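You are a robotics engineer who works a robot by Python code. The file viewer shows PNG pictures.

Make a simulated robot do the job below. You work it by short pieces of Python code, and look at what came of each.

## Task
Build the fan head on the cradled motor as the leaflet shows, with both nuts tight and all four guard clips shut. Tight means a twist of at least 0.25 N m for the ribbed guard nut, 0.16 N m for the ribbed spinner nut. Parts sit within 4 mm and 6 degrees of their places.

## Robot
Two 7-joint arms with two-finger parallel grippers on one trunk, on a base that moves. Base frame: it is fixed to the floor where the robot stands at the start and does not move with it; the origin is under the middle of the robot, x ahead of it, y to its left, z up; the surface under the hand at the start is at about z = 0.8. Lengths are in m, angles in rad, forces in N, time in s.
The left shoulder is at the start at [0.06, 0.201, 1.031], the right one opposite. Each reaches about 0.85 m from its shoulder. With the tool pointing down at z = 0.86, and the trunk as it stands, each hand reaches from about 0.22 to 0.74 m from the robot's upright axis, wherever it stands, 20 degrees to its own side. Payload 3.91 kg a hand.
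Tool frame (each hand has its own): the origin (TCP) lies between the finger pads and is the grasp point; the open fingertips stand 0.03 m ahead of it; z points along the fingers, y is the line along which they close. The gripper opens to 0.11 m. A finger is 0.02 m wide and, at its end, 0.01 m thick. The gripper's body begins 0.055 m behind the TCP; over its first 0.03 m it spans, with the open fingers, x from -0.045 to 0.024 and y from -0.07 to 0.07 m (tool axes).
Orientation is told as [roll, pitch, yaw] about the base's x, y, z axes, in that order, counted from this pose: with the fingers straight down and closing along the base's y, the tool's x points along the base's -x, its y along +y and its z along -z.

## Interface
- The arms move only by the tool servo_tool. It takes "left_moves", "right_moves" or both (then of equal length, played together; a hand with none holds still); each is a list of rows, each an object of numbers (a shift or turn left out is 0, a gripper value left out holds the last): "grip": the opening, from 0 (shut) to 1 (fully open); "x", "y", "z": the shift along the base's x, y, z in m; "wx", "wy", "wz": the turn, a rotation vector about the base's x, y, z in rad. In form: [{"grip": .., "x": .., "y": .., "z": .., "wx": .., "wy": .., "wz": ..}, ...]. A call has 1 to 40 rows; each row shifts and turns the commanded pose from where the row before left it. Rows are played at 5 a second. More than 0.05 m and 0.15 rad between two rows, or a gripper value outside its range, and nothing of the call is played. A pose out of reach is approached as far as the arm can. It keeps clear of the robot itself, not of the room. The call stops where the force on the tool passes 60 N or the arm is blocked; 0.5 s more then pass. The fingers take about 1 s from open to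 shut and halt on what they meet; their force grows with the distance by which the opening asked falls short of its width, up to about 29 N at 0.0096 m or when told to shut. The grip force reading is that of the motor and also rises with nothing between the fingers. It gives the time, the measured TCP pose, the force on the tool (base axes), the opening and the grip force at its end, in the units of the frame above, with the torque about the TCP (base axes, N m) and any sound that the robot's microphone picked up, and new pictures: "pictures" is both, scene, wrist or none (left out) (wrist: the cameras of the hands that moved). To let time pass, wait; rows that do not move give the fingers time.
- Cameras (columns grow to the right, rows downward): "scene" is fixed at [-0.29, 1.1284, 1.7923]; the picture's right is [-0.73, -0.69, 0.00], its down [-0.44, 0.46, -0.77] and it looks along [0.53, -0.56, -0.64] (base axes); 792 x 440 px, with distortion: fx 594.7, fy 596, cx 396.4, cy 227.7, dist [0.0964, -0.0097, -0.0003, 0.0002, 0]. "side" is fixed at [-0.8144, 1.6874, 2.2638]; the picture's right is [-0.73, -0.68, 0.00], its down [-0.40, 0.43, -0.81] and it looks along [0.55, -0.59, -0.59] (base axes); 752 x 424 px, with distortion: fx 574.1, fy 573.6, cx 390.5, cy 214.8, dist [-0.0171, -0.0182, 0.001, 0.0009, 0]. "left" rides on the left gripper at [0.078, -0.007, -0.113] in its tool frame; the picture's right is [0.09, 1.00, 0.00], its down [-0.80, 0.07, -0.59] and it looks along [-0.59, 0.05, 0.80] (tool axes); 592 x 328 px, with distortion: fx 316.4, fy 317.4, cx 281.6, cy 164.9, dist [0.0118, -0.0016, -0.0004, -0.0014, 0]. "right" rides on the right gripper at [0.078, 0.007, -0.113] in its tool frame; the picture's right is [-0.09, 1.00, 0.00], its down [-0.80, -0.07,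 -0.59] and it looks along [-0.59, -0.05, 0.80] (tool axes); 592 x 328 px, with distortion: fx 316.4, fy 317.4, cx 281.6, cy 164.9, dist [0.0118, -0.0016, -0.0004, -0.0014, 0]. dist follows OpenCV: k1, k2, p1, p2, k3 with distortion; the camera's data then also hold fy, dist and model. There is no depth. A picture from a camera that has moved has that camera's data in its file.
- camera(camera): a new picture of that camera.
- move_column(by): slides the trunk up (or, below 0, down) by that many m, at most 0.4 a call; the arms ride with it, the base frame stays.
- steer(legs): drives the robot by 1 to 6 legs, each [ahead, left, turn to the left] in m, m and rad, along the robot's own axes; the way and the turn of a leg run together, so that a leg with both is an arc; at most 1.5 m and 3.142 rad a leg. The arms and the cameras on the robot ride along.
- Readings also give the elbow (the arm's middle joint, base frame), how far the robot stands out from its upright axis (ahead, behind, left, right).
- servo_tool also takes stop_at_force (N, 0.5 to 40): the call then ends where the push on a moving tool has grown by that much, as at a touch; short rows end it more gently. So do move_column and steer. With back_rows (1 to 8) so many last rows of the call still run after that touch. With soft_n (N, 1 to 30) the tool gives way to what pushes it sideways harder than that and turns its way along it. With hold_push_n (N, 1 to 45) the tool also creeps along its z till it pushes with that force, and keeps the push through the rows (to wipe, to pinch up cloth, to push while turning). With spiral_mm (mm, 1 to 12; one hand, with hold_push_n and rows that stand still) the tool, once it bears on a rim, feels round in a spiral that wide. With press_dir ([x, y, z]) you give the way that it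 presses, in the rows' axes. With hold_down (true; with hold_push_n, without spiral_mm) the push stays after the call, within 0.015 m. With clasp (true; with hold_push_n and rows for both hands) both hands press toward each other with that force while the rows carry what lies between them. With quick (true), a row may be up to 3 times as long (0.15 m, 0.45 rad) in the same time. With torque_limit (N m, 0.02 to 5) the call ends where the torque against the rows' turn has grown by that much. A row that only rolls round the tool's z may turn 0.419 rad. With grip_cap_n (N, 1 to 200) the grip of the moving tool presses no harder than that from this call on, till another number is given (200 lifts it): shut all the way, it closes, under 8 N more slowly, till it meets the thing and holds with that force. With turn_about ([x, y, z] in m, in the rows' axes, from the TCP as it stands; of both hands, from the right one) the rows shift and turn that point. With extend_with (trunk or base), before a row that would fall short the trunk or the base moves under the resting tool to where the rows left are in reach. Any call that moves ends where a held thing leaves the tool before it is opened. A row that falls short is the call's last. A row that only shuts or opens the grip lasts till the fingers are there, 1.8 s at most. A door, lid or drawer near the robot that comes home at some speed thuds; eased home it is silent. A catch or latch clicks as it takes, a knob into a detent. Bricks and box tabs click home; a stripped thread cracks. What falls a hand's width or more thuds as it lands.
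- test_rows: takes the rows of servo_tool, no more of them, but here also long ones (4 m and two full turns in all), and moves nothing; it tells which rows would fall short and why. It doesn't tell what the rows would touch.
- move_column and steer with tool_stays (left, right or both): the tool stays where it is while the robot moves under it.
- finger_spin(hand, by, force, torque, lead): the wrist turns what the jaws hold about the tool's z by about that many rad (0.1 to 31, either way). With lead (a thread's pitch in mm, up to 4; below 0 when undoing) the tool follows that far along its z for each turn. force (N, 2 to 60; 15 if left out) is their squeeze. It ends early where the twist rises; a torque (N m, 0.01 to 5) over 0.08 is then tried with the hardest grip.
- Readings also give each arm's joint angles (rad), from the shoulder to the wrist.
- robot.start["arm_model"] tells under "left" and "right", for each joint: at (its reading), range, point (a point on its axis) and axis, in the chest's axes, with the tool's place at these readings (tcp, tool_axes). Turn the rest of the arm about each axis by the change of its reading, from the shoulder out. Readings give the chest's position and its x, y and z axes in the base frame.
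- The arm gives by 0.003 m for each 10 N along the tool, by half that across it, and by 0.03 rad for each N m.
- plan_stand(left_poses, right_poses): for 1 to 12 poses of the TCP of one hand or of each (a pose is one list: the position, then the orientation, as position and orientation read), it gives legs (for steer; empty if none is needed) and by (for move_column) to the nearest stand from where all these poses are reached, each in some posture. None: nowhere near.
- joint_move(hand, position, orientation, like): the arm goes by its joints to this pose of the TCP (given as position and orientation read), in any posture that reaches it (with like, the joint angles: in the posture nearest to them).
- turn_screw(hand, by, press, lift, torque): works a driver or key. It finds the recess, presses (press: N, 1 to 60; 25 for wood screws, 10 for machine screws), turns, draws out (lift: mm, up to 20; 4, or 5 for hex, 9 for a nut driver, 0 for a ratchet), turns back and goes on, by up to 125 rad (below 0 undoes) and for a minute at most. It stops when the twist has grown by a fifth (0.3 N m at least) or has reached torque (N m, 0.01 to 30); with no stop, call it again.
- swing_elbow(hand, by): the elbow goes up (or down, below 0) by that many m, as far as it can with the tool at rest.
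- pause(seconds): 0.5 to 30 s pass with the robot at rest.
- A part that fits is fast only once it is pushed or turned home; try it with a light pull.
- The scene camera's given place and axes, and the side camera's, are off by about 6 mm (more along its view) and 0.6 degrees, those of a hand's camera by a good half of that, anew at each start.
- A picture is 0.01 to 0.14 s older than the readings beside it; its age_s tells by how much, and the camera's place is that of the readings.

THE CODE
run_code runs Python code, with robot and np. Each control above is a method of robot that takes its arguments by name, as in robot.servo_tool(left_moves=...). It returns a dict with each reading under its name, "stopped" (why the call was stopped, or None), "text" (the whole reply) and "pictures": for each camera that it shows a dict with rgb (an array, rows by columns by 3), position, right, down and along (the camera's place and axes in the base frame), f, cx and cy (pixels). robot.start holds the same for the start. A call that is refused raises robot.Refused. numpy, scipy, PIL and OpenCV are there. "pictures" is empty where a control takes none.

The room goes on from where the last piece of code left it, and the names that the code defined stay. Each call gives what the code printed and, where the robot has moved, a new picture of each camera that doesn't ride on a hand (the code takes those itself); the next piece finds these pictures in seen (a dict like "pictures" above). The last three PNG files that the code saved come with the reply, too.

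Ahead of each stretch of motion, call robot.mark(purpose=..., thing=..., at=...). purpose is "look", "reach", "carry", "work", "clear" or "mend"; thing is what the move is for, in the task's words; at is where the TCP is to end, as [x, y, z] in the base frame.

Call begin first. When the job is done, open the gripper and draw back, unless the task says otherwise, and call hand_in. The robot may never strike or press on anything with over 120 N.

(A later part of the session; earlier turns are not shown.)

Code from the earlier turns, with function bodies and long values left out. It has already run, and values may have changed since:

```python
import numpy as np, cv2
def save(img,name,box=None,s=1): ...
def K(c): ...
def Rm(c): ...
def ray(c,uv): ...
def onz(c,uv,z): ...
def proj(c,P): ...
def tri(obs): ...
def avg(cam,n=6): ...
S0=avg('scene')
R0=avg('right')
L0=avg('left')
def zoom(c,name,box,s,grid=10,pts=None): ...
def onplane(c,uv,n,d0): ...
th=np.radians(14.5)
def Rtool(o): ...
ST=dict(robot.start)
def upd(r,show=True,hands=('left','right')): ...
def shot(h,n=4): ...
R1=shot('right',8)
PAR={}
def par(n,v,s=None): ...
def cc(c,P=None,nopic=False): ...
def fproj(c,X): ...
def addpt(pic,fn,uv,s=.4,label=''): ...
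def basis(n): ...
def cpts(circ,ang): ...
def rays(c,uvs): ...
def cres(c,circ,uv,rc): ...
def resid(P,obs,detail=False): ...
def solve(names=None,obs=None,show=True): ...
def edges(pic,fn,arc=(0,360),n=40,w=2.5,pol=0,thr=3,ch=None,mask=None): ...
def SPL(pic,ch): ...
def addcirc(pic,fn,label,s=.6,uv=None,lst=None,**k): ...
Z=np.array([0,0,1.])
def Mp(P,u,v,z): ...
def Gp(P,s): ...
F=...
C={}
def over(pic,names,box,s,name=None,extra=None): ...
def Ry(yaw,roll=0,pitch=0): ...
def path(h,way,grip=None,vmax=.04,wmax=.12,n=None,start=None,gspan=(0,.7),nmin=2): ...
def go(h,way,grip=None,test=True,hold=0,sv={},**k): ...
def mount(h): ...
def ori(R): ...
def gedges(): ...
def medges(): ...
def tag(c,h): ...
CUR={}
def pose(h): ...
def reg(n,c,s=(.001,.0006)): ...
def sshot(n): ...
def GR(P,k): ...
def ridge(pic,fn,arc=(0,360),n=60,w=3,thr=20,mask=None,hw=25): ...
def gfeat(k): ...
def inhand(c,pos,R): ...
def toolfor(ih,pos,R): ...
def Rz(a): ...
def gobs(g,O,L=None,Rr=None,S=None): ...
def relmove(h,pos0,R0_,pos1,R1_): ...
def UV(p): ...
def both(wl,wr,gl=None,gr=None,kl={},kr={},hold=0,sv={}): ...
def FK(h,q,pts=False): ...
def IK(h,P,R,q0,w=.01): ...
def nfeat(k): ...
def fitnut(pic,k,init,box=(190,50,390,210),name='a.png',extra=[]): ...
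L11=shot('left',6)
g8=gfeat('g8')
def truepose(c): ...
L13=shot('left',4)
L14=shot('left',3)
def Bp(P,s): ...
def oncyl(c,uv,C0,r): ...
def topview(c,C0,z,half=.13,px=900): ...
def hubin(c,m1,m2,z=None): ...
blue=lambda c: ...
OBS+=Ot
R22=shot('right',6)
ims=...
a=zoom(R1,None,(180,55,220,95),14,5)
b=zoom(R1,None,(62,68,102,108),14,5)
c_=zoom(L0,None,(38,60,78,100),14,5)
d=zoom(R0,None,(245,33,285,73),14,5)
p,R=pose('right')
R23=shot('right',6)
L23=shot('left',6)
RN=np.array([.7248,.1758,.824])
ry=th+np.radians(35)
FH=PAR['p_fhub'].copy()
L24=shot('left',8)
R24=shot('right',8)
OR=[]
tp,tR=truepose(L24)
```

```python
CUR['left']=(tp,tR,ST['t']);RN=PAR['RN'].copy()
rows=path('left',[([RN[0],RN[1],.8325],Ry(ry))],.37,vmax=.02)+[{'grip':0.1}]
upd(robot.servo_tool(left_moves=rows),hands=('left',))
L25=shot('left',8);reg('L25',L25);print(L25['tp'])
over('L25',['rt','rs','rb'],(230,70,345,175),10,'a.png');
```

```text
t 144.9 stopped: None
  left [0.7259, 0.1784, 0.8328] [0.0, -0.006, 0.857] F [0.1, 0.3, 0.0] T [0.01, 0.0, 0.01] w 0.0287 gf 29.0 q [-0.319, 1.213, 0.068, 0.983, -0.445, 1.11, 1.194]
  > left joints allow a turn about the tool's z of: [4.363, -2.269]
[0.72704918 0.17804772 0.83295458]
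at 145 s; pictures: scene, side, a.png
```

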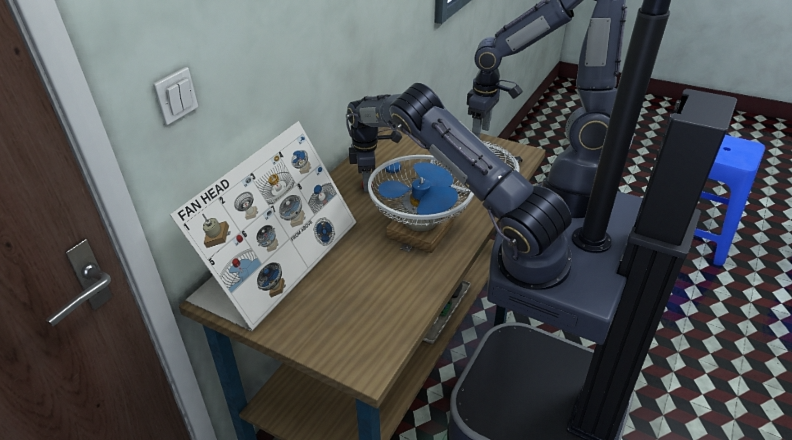

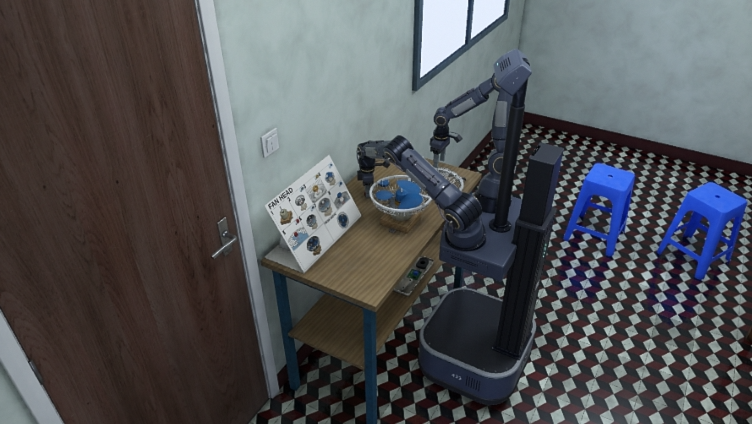

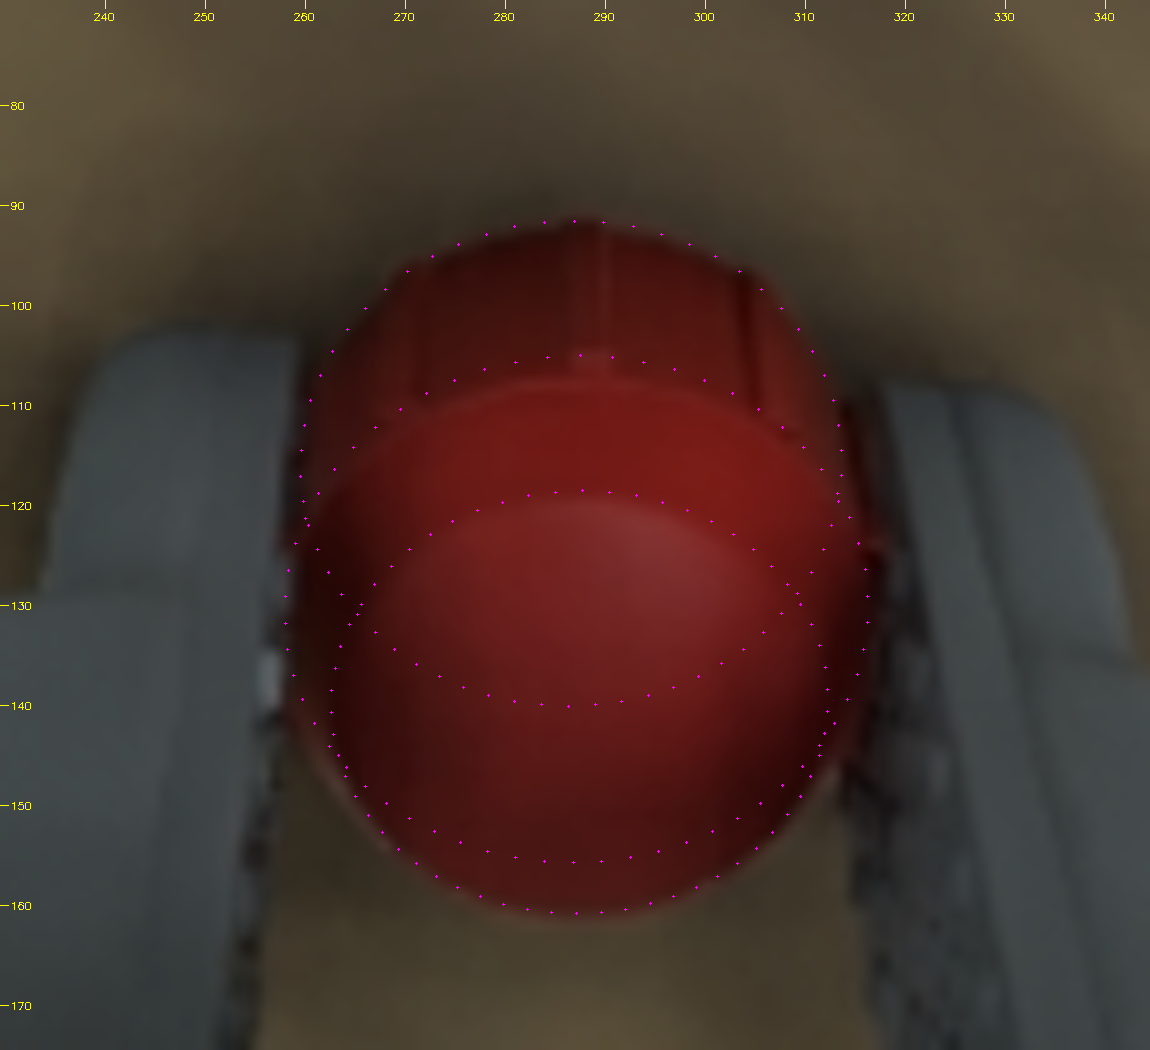

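```python
M=PAR['M'].copy();robot.mark(purpose='carry',thing='spinner nut',at=[float(M[0]),float(M[1]),.995])
p,R=pose('left');y3=.86
go('left',[([p[0]-.004,p[1],.95],R),([p[0]-.045,p[1]+.008,1.012],Ry(y3)),([M[0]+.03,M[1]-.005,1.022],Ry(y3)),([M[0],M[1],1.006],Ry(y3))],vmax=.035,hold=2)
L26=shot('left',8);reg('L26',L26);print(L26['tp'])
par('B2',[*M,.9518]);par('b2yaw',[1.825])
def B2p(P,s): a=P['b2yaw'][0];return P['B2']+s*P['bm'][0]*np.array([np.cos(a),np.sin(a),0])
over('L26',[g8['ring'],g8['plate'],g8['rimo']],(80,0,480,200),3,'a.png',[B2p(PAR,1),B2p(PAR,-1)])
over('L26',[lambda P:(P['B2']-.003*Z,.0235,Z)],(230,50,345,175),9,'b.png',[B2p(PAR,1),B2p(PAR,-1)]);
```

```text
t 148.0 stopped: None
  left [0.4845, 0.2199, 1.0046] [0.0, 0.004, 0.858] F [0.6, 0.3, 0.2] T [0.05, 0.0, 0.02] w 0.0287 gf 29.1 q [-0.38, 0.312, 0.113, 1.909, -0.379, 1.121, 1.306]
  > left joints allow a turn about the tool's z of: [5.061, -1.745]
[0.48586221 0.2201015  1.00580566]
at 148 s; pictures: scene, side, a.png, b.png
```

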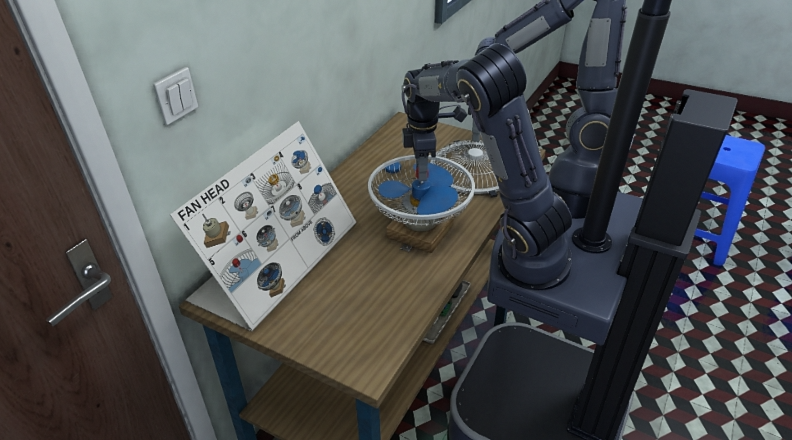

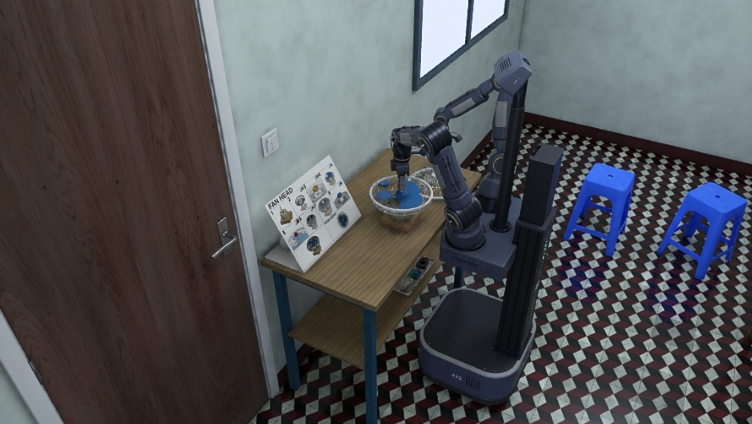

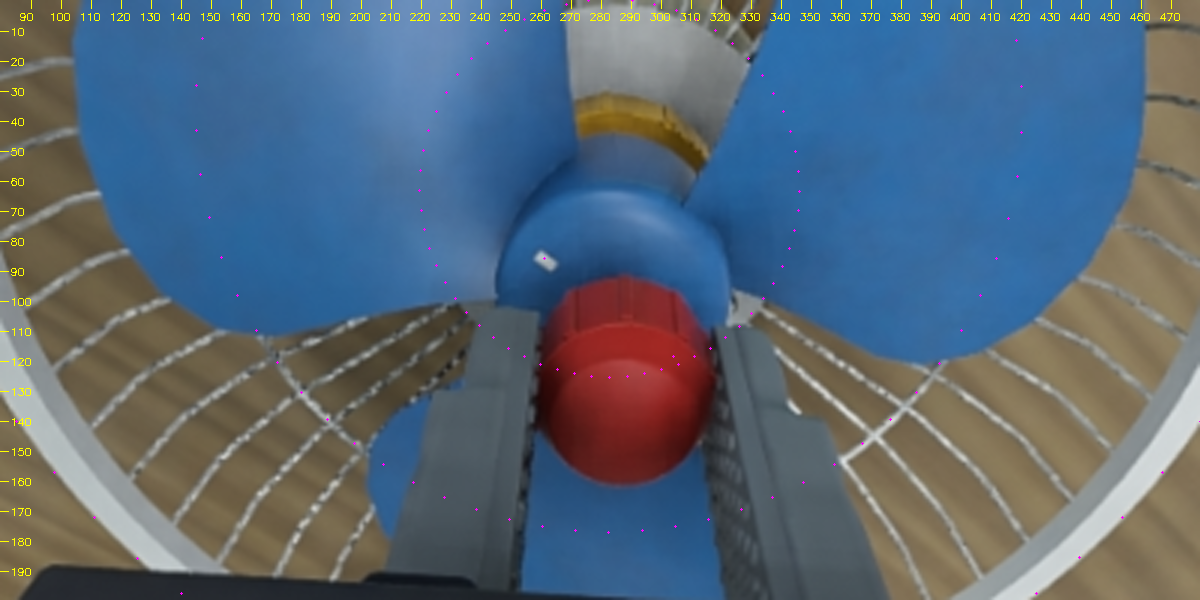

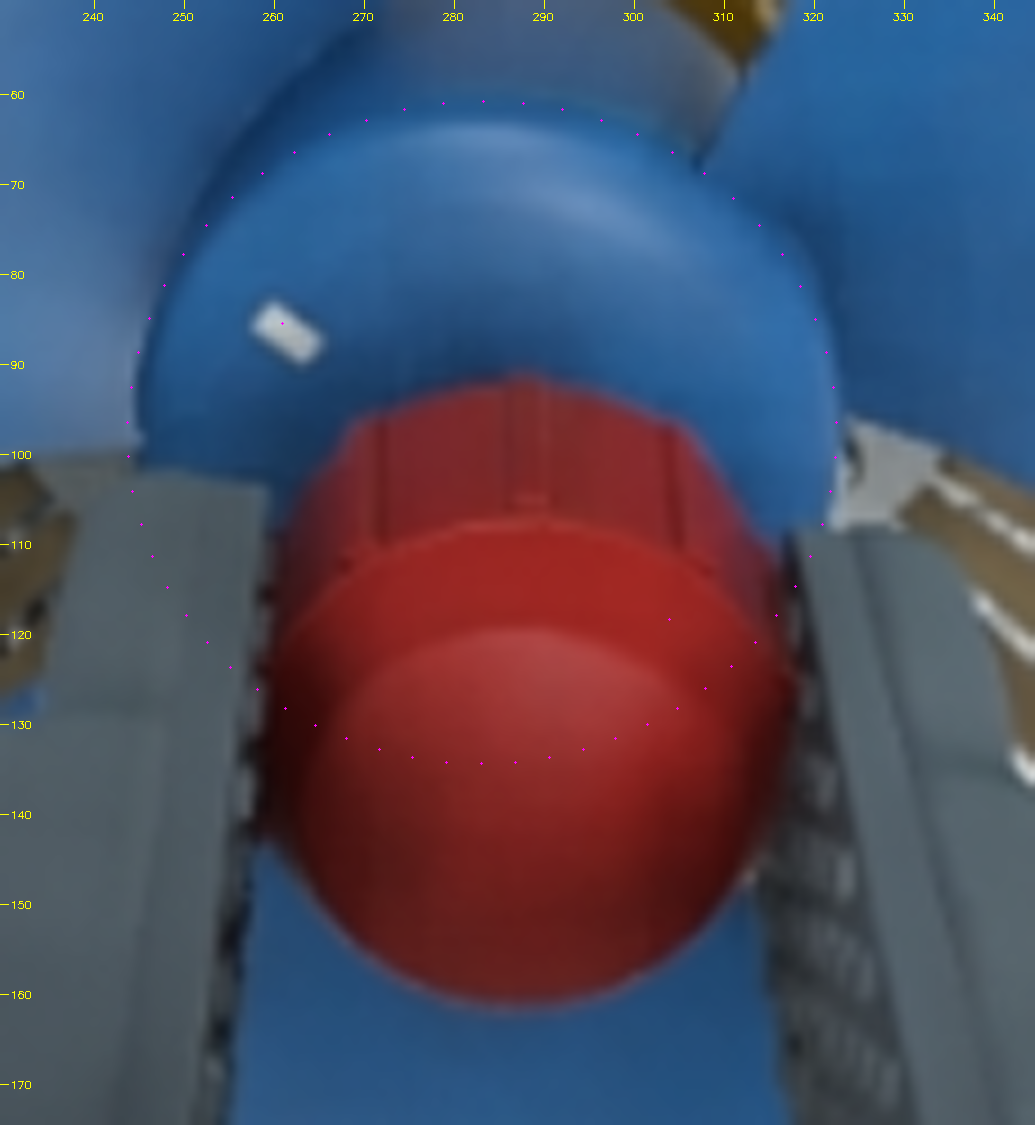

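```python
Ot=[]
addcirc('L26',g8['ring'],'ring',uv=ridge('L26',g8['ring'],thr=10,w=3,n=240,mask=lambda p:p[1]>160 or blue(L26)(p) or 200<p[0]<362),s=.4,lst=Ot)
addcirc('L26',g8['plate'],'plate',pol=-1,arc=(190,235),n=10,thr=10,w=3,lst=Ot,s=1)
addcirc('L26',g8['rimo'],'rimo',pol=-1,arc=(95,125),n=10,thr=15,w=3,lst=Ot,s=.8);addcirc('L26',g8['rimo'],'rimo2',pol=-1,arc=(-25,0),n=10,thr=15,w=3,lst=Ot,s=.8)
Ot+=[('pt','L26',lambda P:B2p(P,-1),np.array([261.5,86.5]),.4,'m'),('pt','L23',lambda P:B2p(P,-1),np.array([21.7,58.2]),.4,'m'),('pt','L23',lambda P:B2p(P,1),np.array([62.7,60.5]),.4,'m'),('pt','L23',F['tip'],np.array([31,65.5]),.5,'tip'),
 ('pt','R22',lambda P:B2p(P,-1),np.array([247.2,144.2]),.4,'m'),('pt','R22',lambda P:B2p(P,1),np.array([313,136.2]),.4,'m'),('pt','R22',F['tip'],np.array([279.4,157.6]),.5,'tip')]
addcirc('L23',g8['ring'],'ring',uv=ridge('L23',g8['ring'],thr=10,w=3,n=120,mask=lambda p:p[0]<165),s=.4,lst=Ot)
OBS+=Ot;solve(show=False);resid(PAR,Ot,True)
for k in ['M','mz','B2','b2yaw','cam_left','pic_L26']:print(k,PAR[k].round(4))
tp,tR=truepose(L26)
par('RN2',tp+tR@np.array([0,0,.0105]));O=[]
ft=lambda P:(P['RN2'],P['rn'][0],Z)
addcirc('L26',ft,'rt',uv=[(287.7,119.4),(276,122),(299,122),(287.7,161.7),(275,158.5),(300,158.3),(267,152),(308,152)],lst=O)
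solve(['RN2'],O);print(tp,tR.T@(PAR['RN2']-tp))
c0=cc(L26);print('top centre at z',[(tR.T@(onz(c0,(287.6,141.3),tp[2]-.0105)-tp)).round(4)])
```

```text
L26 ring ('n', 25, 'mean', np.float64(-0.0), 'sd', np.float64(0.1))
L26 plate ('n', 7, 'mean', np.float64(0.21), 'sd', np.float64(0.22))
L26 rimo ('n', 7, 'mean', np.float64(0.03), 'sd', np.float64(0.1))
L26 rimo2 ('n', 9, 'mean', np.float64(0.06), 'sd', np.float64(0.1))
L26 m [ 0.1 -0. ]
L23 m [-0.1 -0.2]
L23 m [0.1 0.3]
L23 tip [ 0.1 -0.1]
R22 m [0.  0.2]
R22 m [-0.1 -0.2]
R22 tip [ 0.2 -0.1]
L23 ring ('n', 19, 'mean', np.float64(-0.0), 'sd', np.float64(0.11))
M [0.4869 0.2186]
mz [0.8905 0.9114 0.9659 0.9    0.832 ]
B2 [0.4869 0.2186 0.9512]
b2yaw [1.8311]
cam_left [ 0.0007  0.0019  0.0046 -0.0032  0.0002 -0.0063]
pic_L26 [ 0.0005 -0.0003 -0.0002 -0.0003 -0.0005 -0.0006]
RN2 [0.4855 0.2192 0.9943] +- [0.5 0.7 1.3]
[0.48562702 0.21921262 1.00593758] [-1.71873197e-06  8.01654622e-05  1.16260449e-02]
top centre at z [array([ 0.0008, -0.    ,  0.0105])]
at 148 s; pictures: none, as the robot has not moved
```

```python
w=np.cross(tR[:,2],-Z);print(w)
rows=[dict(x=.0014,y=-.0004,z=-.002)]+[dict(z=-.002)]*2+[dict(z=-.0025)]*4
upd(robot.servo_tool(left_moves=rows,stop_at_force=4),hands=('left',))
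L27=shot('left',6);reg('L27',L27);print(L27['tp'])
over('L27',[lambda P:(P['B2']-.003*Z,.0235,Z)],(230,50,345,175),9,'b.png',[B2p(PAR,1),B2p(PAR,-1)]);
```

```text
[ 0.00316258 -0.00186321  0.        ]
t 150.2 stopped: stopped in row 7 (left hand): the force on the tool changed by as much as was asked; the commanded pose now lies on the row's line, as far along as the tool got
  left [0.4873, 0.2177, 0.99] [0.001, 0.005, 0.858] F [-2.3, 0.3, 0.5] T [0.01, 0.04, -0.02] w 0.0287 gf 29.1 q [-0.374, 0.342, 0.103, 1.927, -0.391, 1.079, 1.311]
  > left joints allow a turn about the tool's z of: [5.061, -3.142]
  > stopped in row 7 (left hand): the force on the tool changed by as much as was asked; the commanded pose now lies on the row's line, as far along as the tool got
[0.48703555 0.21884682 0.99100019]
at 150 s; pictures: scene, side, b.png
```

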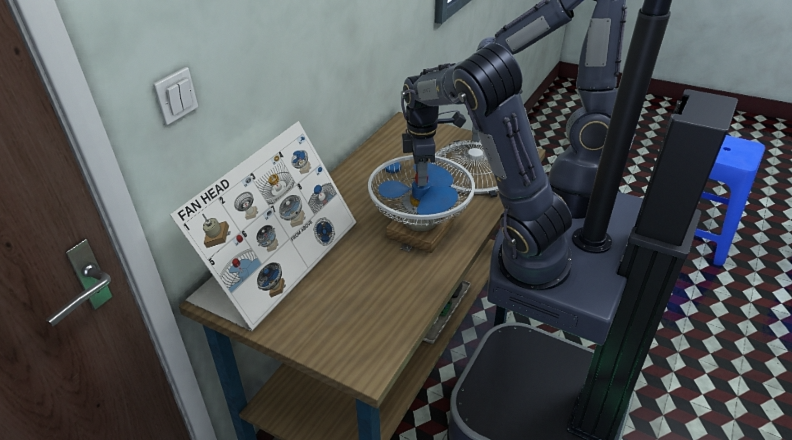

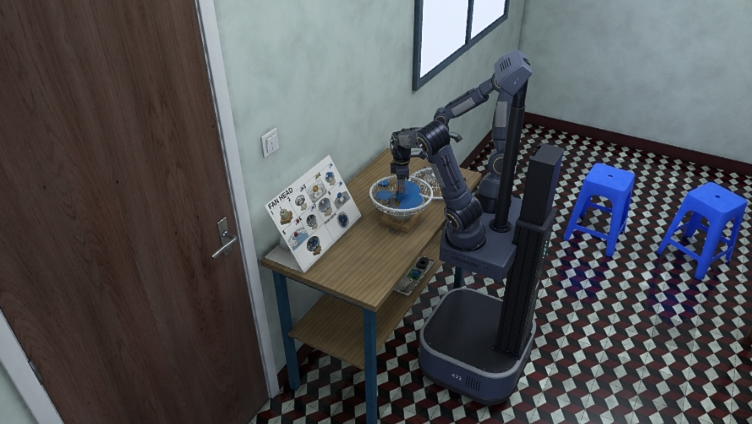

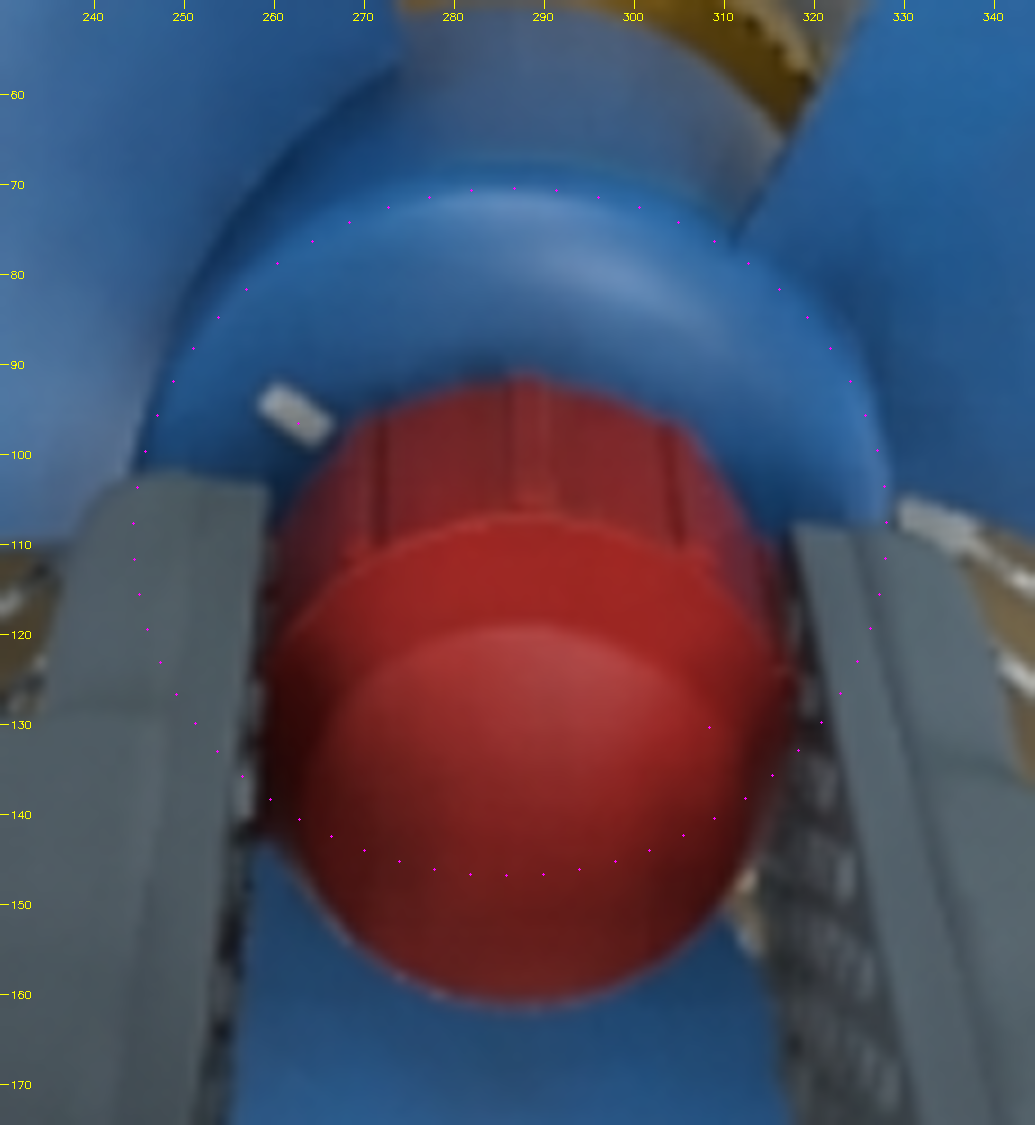

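```python
robot.mark(purpose='work',thing='spinner nut',at=[float(M[0]),float(M[1]),.986])
rows=[dict(x=-.0003,wz=-.1)]+[dict(wz=-.2)]+[dict(wz=-.3)]*9+[dict(wz=-.14)]
print(robot.test_rows(left_moves=rows)['text'])
upd(robot.servo_tool(left_moves=rows,hold_push_n=3,torque_limit=.14),hands=('left',))
L28=shot('left',6);reg('L28',L28);print(L28['tp'])
over('L28',[lambda P:(P['B2']-.003*Z,.0235,Z)],(230,50,345,175),9,'b.png',[B2p(PAR,1),B2p(PAR,-1)]);
```

```text
every row is in reach
t 153.0 stopped: None
  left [0.4861, 0.2174, 0.9896] [-0.005, -0.004, -2.274] F [-5.9, -4.6, 2.7] T [-0.03, -0.04, 0.06] w 0.0287 gf 28.5 q [0.038, 0.4, 0.618, 1.93, -0.571, 1.155, -1.646]
  > left joints allow a turn about the tool's z of: [1.92, -6.283]
[0.48604267 0.21871774 0.99008684]
at 153 s; pictures: scene, side, b.png
```

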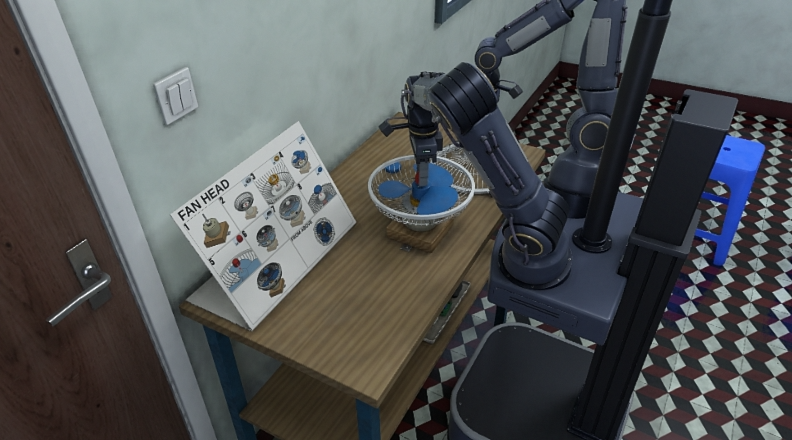

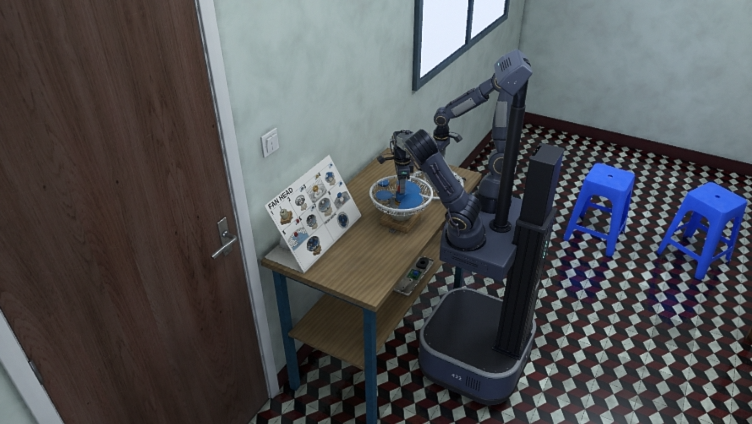

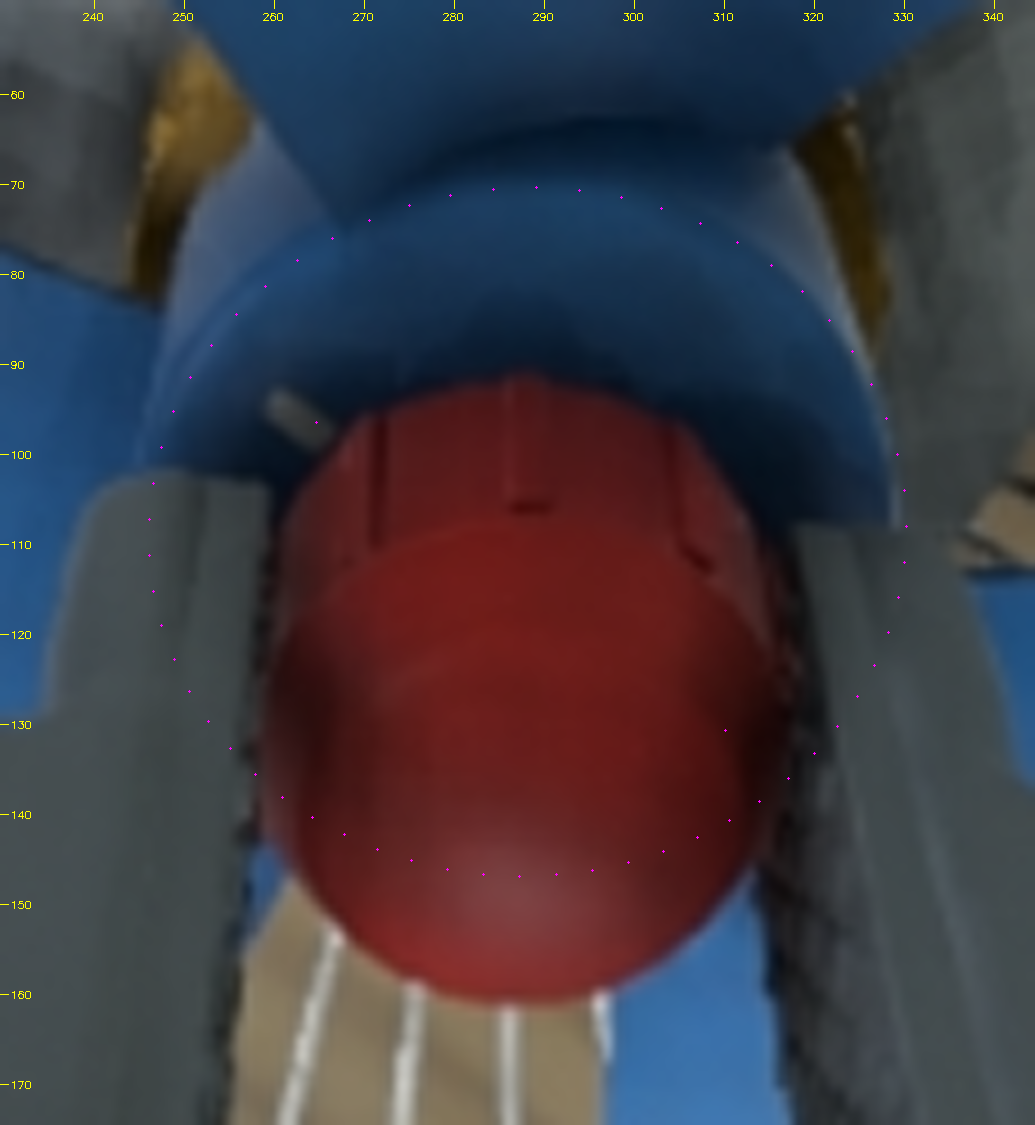

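```python
rows=[dict(grip=.34),dict(wz=.15,x=-.0004,y=-.0004,z=.0005)]+[dict(wz=.405)]*7+[dict(wz=.155)]
upd(robot.servo_tool(left_moves=rows),hands=('left',))
L29=shot('left',5);reg('L29',L29);print(L29['tp'])
upd(robot.finger_spin(hand='left',by=6.28,force=12,torque=.22,lead=1.5),hands=('left',))
L30=shot('left',5);reg('L30',L30);print(L30['tp'])
save(np.hstack([zoom(c,None,(240,55,335,170),7,10) for c in(L29,L30)]),'a.png')
```

```text
t 156.8 stopped: None
  left [0.4882, 0.2192, 0.9898] [0.001, 0.0, 0.866] F [0.0, -0.1, -0.6] T [0.01, -0.01, -0.03] w 0.0378 gf 0.1 q [-0.421, 0.34, 0.049, 1.932, -0.377, 1.065, 1.307]
  > left joints allow a turn about the tool's z of: [5.061, -3.142]
[0.48800893 0.2193151  0.98988866]
t 175.9 stopped: None
  left [0.4873, 0.2193, 0.9867] [-0.003, -0.004, -2.279] F [-0.1, 0.5, -0.8] T [0.03, 0.0, 0.02] w 0.0451 gf 0.1 q [0.058, 0.407, 0.641, 1.932, -0.585, 1.157, -1.641]
  > fingers rolled: 6.283
  > strokes: 3
[0.48649012 0.21929959 0.98737416]
at 176 s; pictures: scene, side, a.png
```

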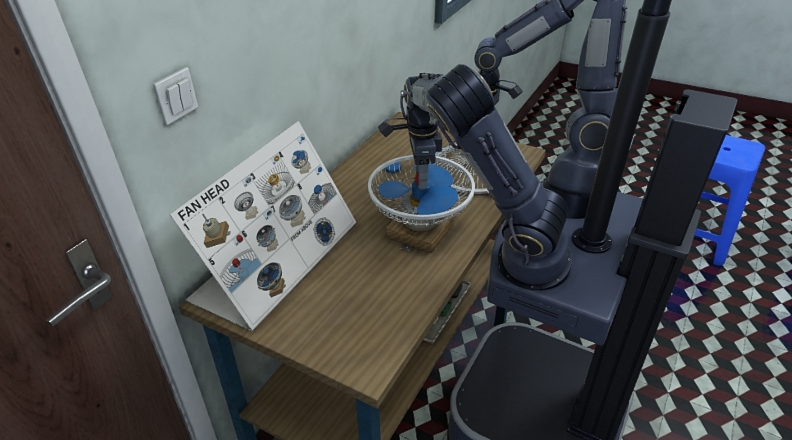

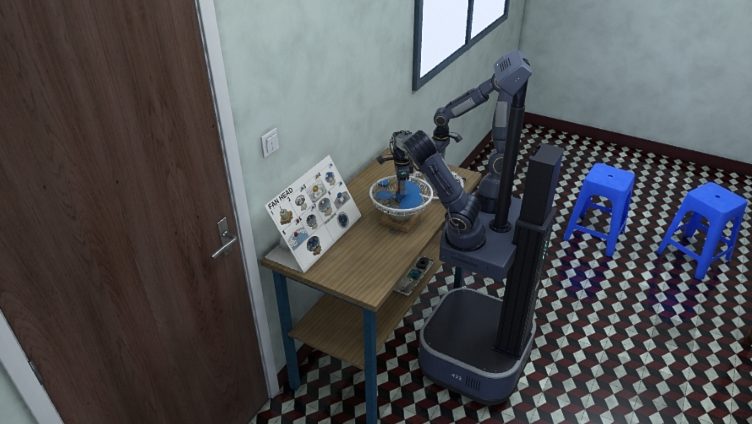

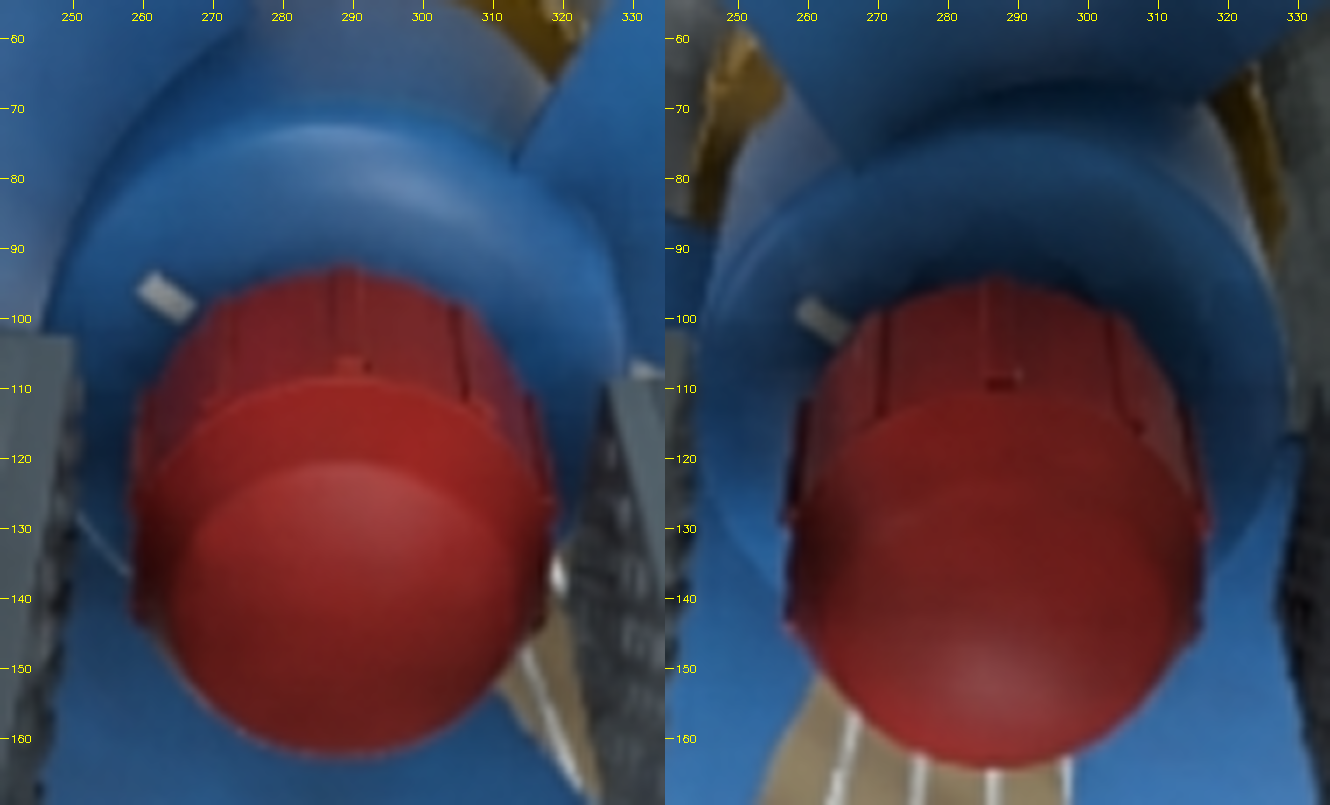

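```python
r=upd(robot.finger_spin(hand='left',by=14,force=12,torque=.23,lead=1.5),hands=('left',))
L31=shot('left',5);reg('L31',L31);print(L31['tp'])
rb=lambda P:(P['B2'],P['rn'][1],Z);rt=lambda P:(P['B2']+Z*.0238,P['rn'][0],Z)
over('L31',[lambda P:(P['B2']-.003*Z,.0235,Z),rb,rt],(230,50,345,175),9,'b.png',[B2p(PAR,1),B2p(PAR,-1)]);
```

```text
t 227.6 stopped: None
  left [0.4868, 0.2187, 0.9851] [-0.011, -0.001, 2.56] F [-0.2, 0.2, -0.3] T [0.03, 0.01, 0.02] w 0.0452 gf 0.1 q [0.234, 0.485, 0.89, 1.941, -0.712, 1.222, -2.965]
  > fingers rolled: 13.998
  > strokes: 6
[0.48721092 0.21932646 0.98576896]
at 228 s; pictures: scene, side, b.png
```

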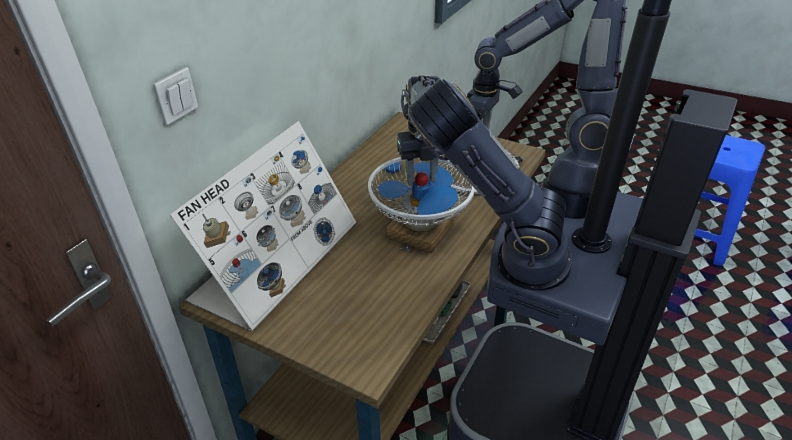

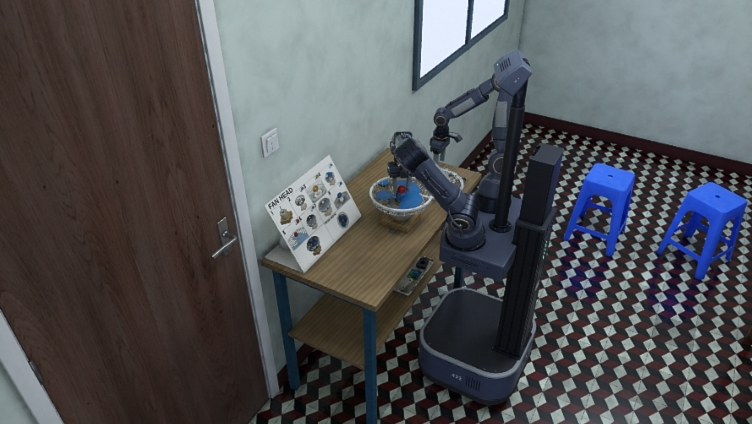

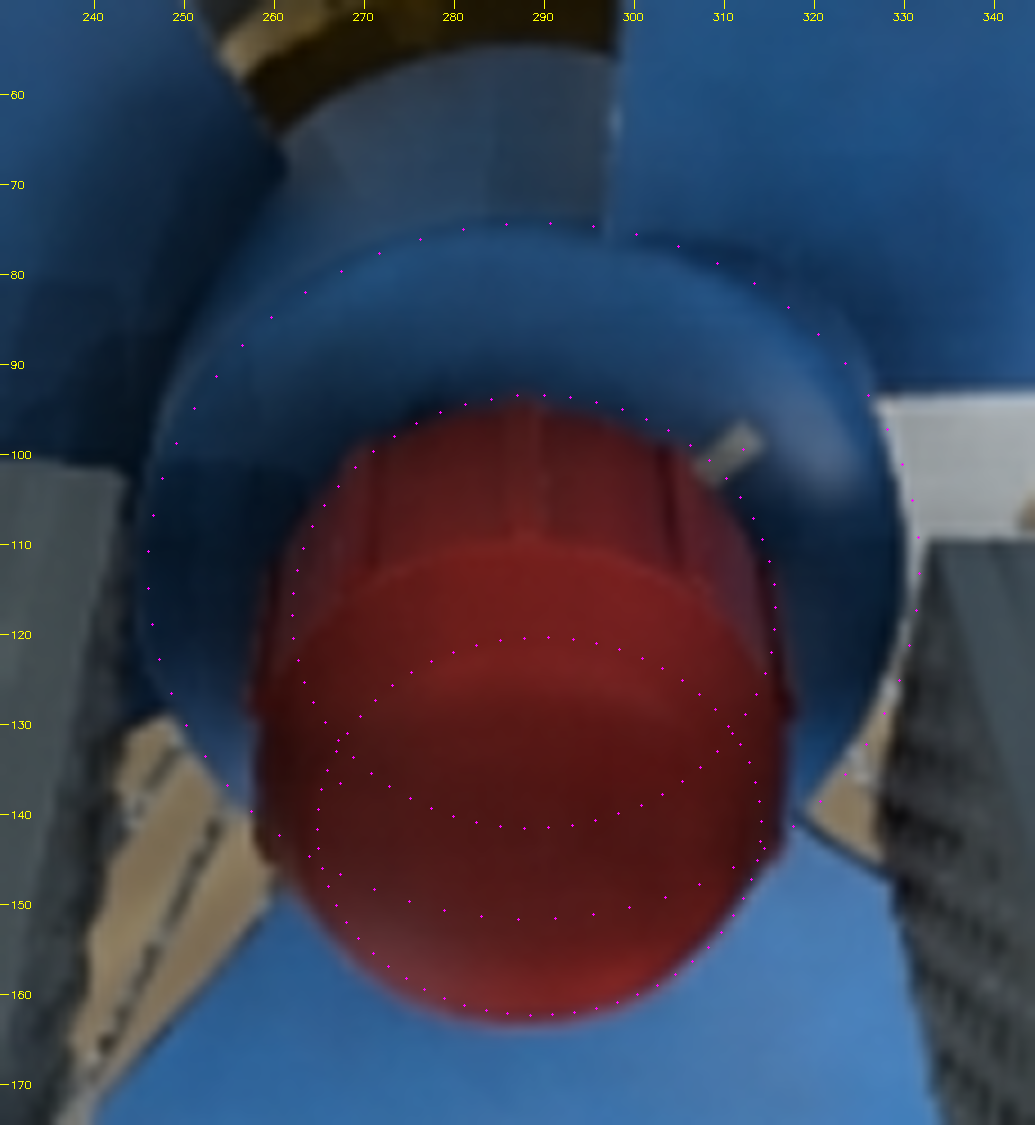

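```python
r=upd(robot.finger_spin(hand='left',by=9.4,force=12,torque=.23,lead=1.0),hands=('left',))
L32=shot('left',5);reg('L32',L32);print(L32['tp'])
over('L32',[lambda P:(P['B2']-.003*Z,.0235,Z),rb,rt],(230,50,345,175),9,'b.png',[B2p(PAR,1),B2p(PAR,-1)]);
```

```text
t 258.9 stopped: the twist at the wrist rose to the torque asked for
  left [0.486, 0.2172, 0.9864] [0.002, 0.0, -1.973] F [0.1, 0.6, 0.0] T [0.0, 0.0, -0.04] w 0.0446 gf 0.1 q [-0.056, 0.377, 0.497, 1.941, -0.536, 1.117, -1.381]
  > fingers rolled: 2.339
  > strokes: 4
  > stopped: the twist at the wrist rose to the torque asked for
[0.48645519 0.21817782 0.98642404]
at 259 s; pictures: scene, side, b.png
```

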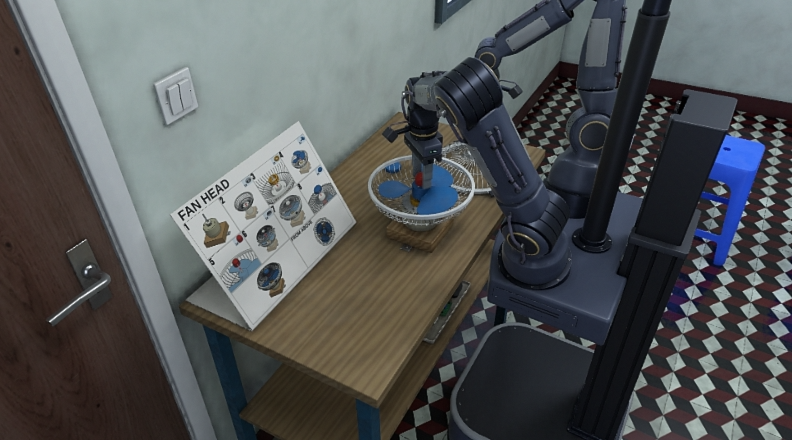

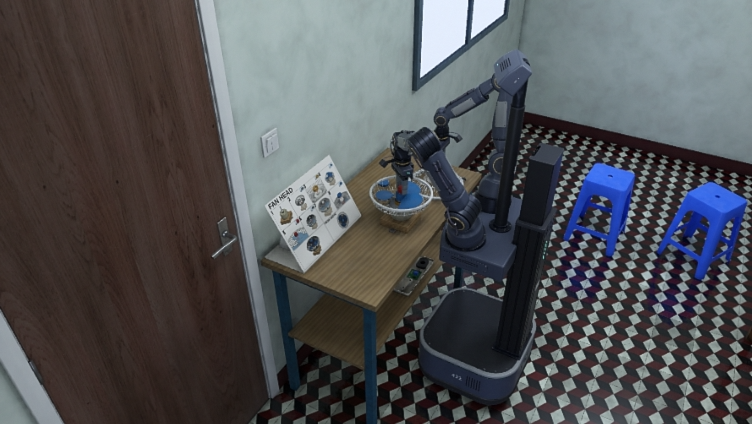

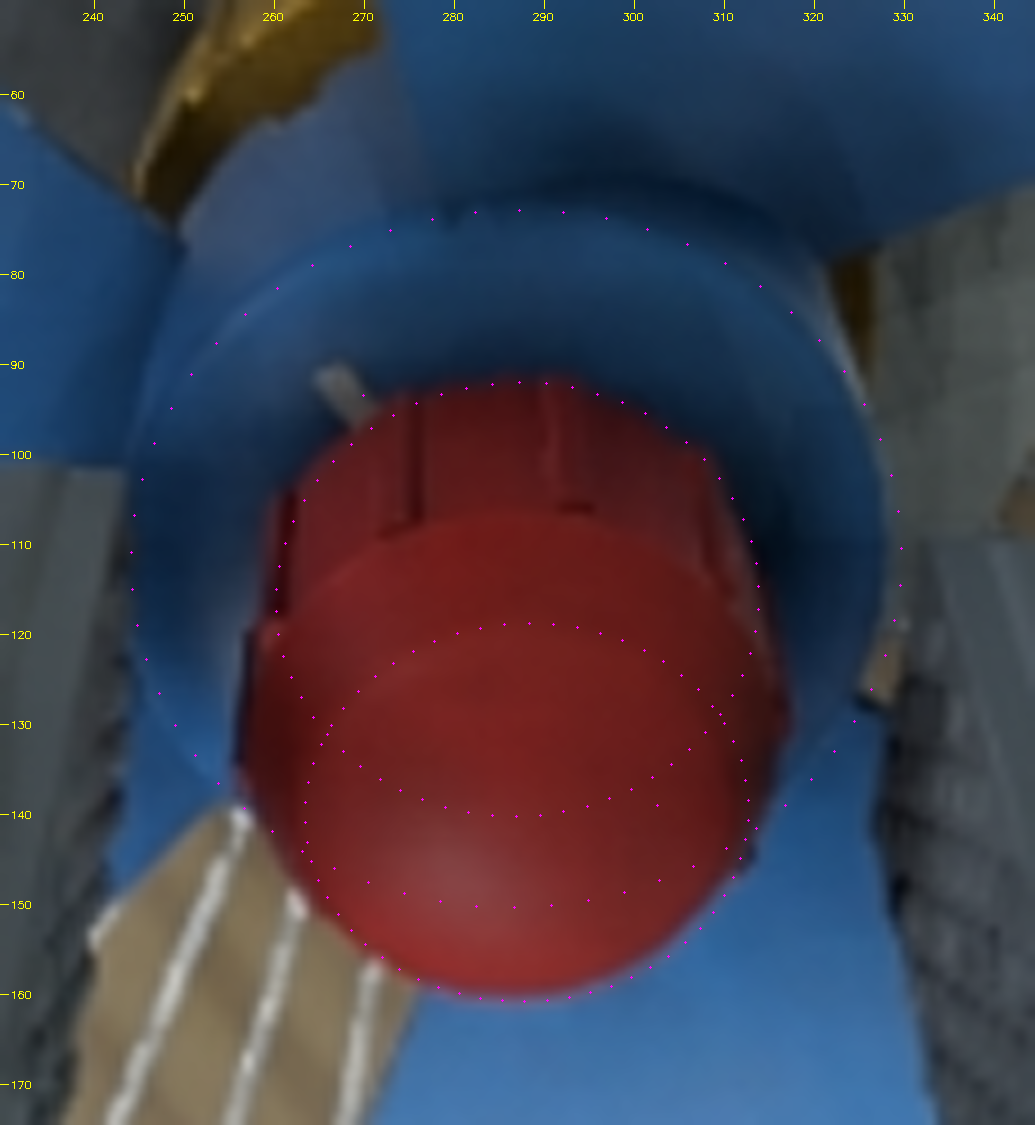

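```python
r=upd(robot.servo_tool(left_moves=[dict(grip=.1),dict(x=0.),dict(x=0.)]),hands=('left',));print(r['left_mean force'])
La=shot('left',3);T0=r['left_ft_torque'][2]
need=float(np.clip((.22-T0)/18,0,.03));n=max(1,int(np.ceil(need/.003)))
r=upd(robot.servo_tool(left_moves=[dict(wz=-need/n)]*n+[dict(x=0.)]*2),hands=('left',));print(need,r.get('left_mean force'))
Lb=shot('left',3);print(ori(La['tR']),ori(Lb['tR']))
save(np.hstack([zoom(c,None,(240,55,335,170),7,10) for c in(La,Lb)]),'a.png')
```

```text
t 260.1 stopped: None
  left [0.4854, 0.2178, 0.9861] [0.0, 0.0, -1.971] F [-0.9, 0.5, 0.3] T [0.03, 0.01, 0.03] w 0.0287 gf 29.3 q [-0.056, 0.379, 0.497, 1.941, -0.536, 1.117, -1.379]
  > left joints allow a turn about the tool's z of: [2.094, -5.934]
[0.03, 0.08, 0.24]
t 261.3 stopped: None
  left [0.4854, 0.2179, 0.9861] [0.002, -0.001, -1.975] F [-2.3, -2.8, -0.5] T [0.0, -0.07, 0.18] w 0.0287 gf 28.9 q [-0.052, 0.379, 0.497, 1.941, -0.534, 1.115, -1.384]
  > left joints allow a turn about the tool's z of: [2.094, -4.712]
0.010555555555555556 [-0.94, -2.24, -0.45]
[ 1.33449796e-03 -2.28570394e-04 -1.97263813e+00] [ 1.78237853e-03 -1.22409869e-03 -1.97521858e+00]
at 261 s; pictures: scene, side, a.png
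```

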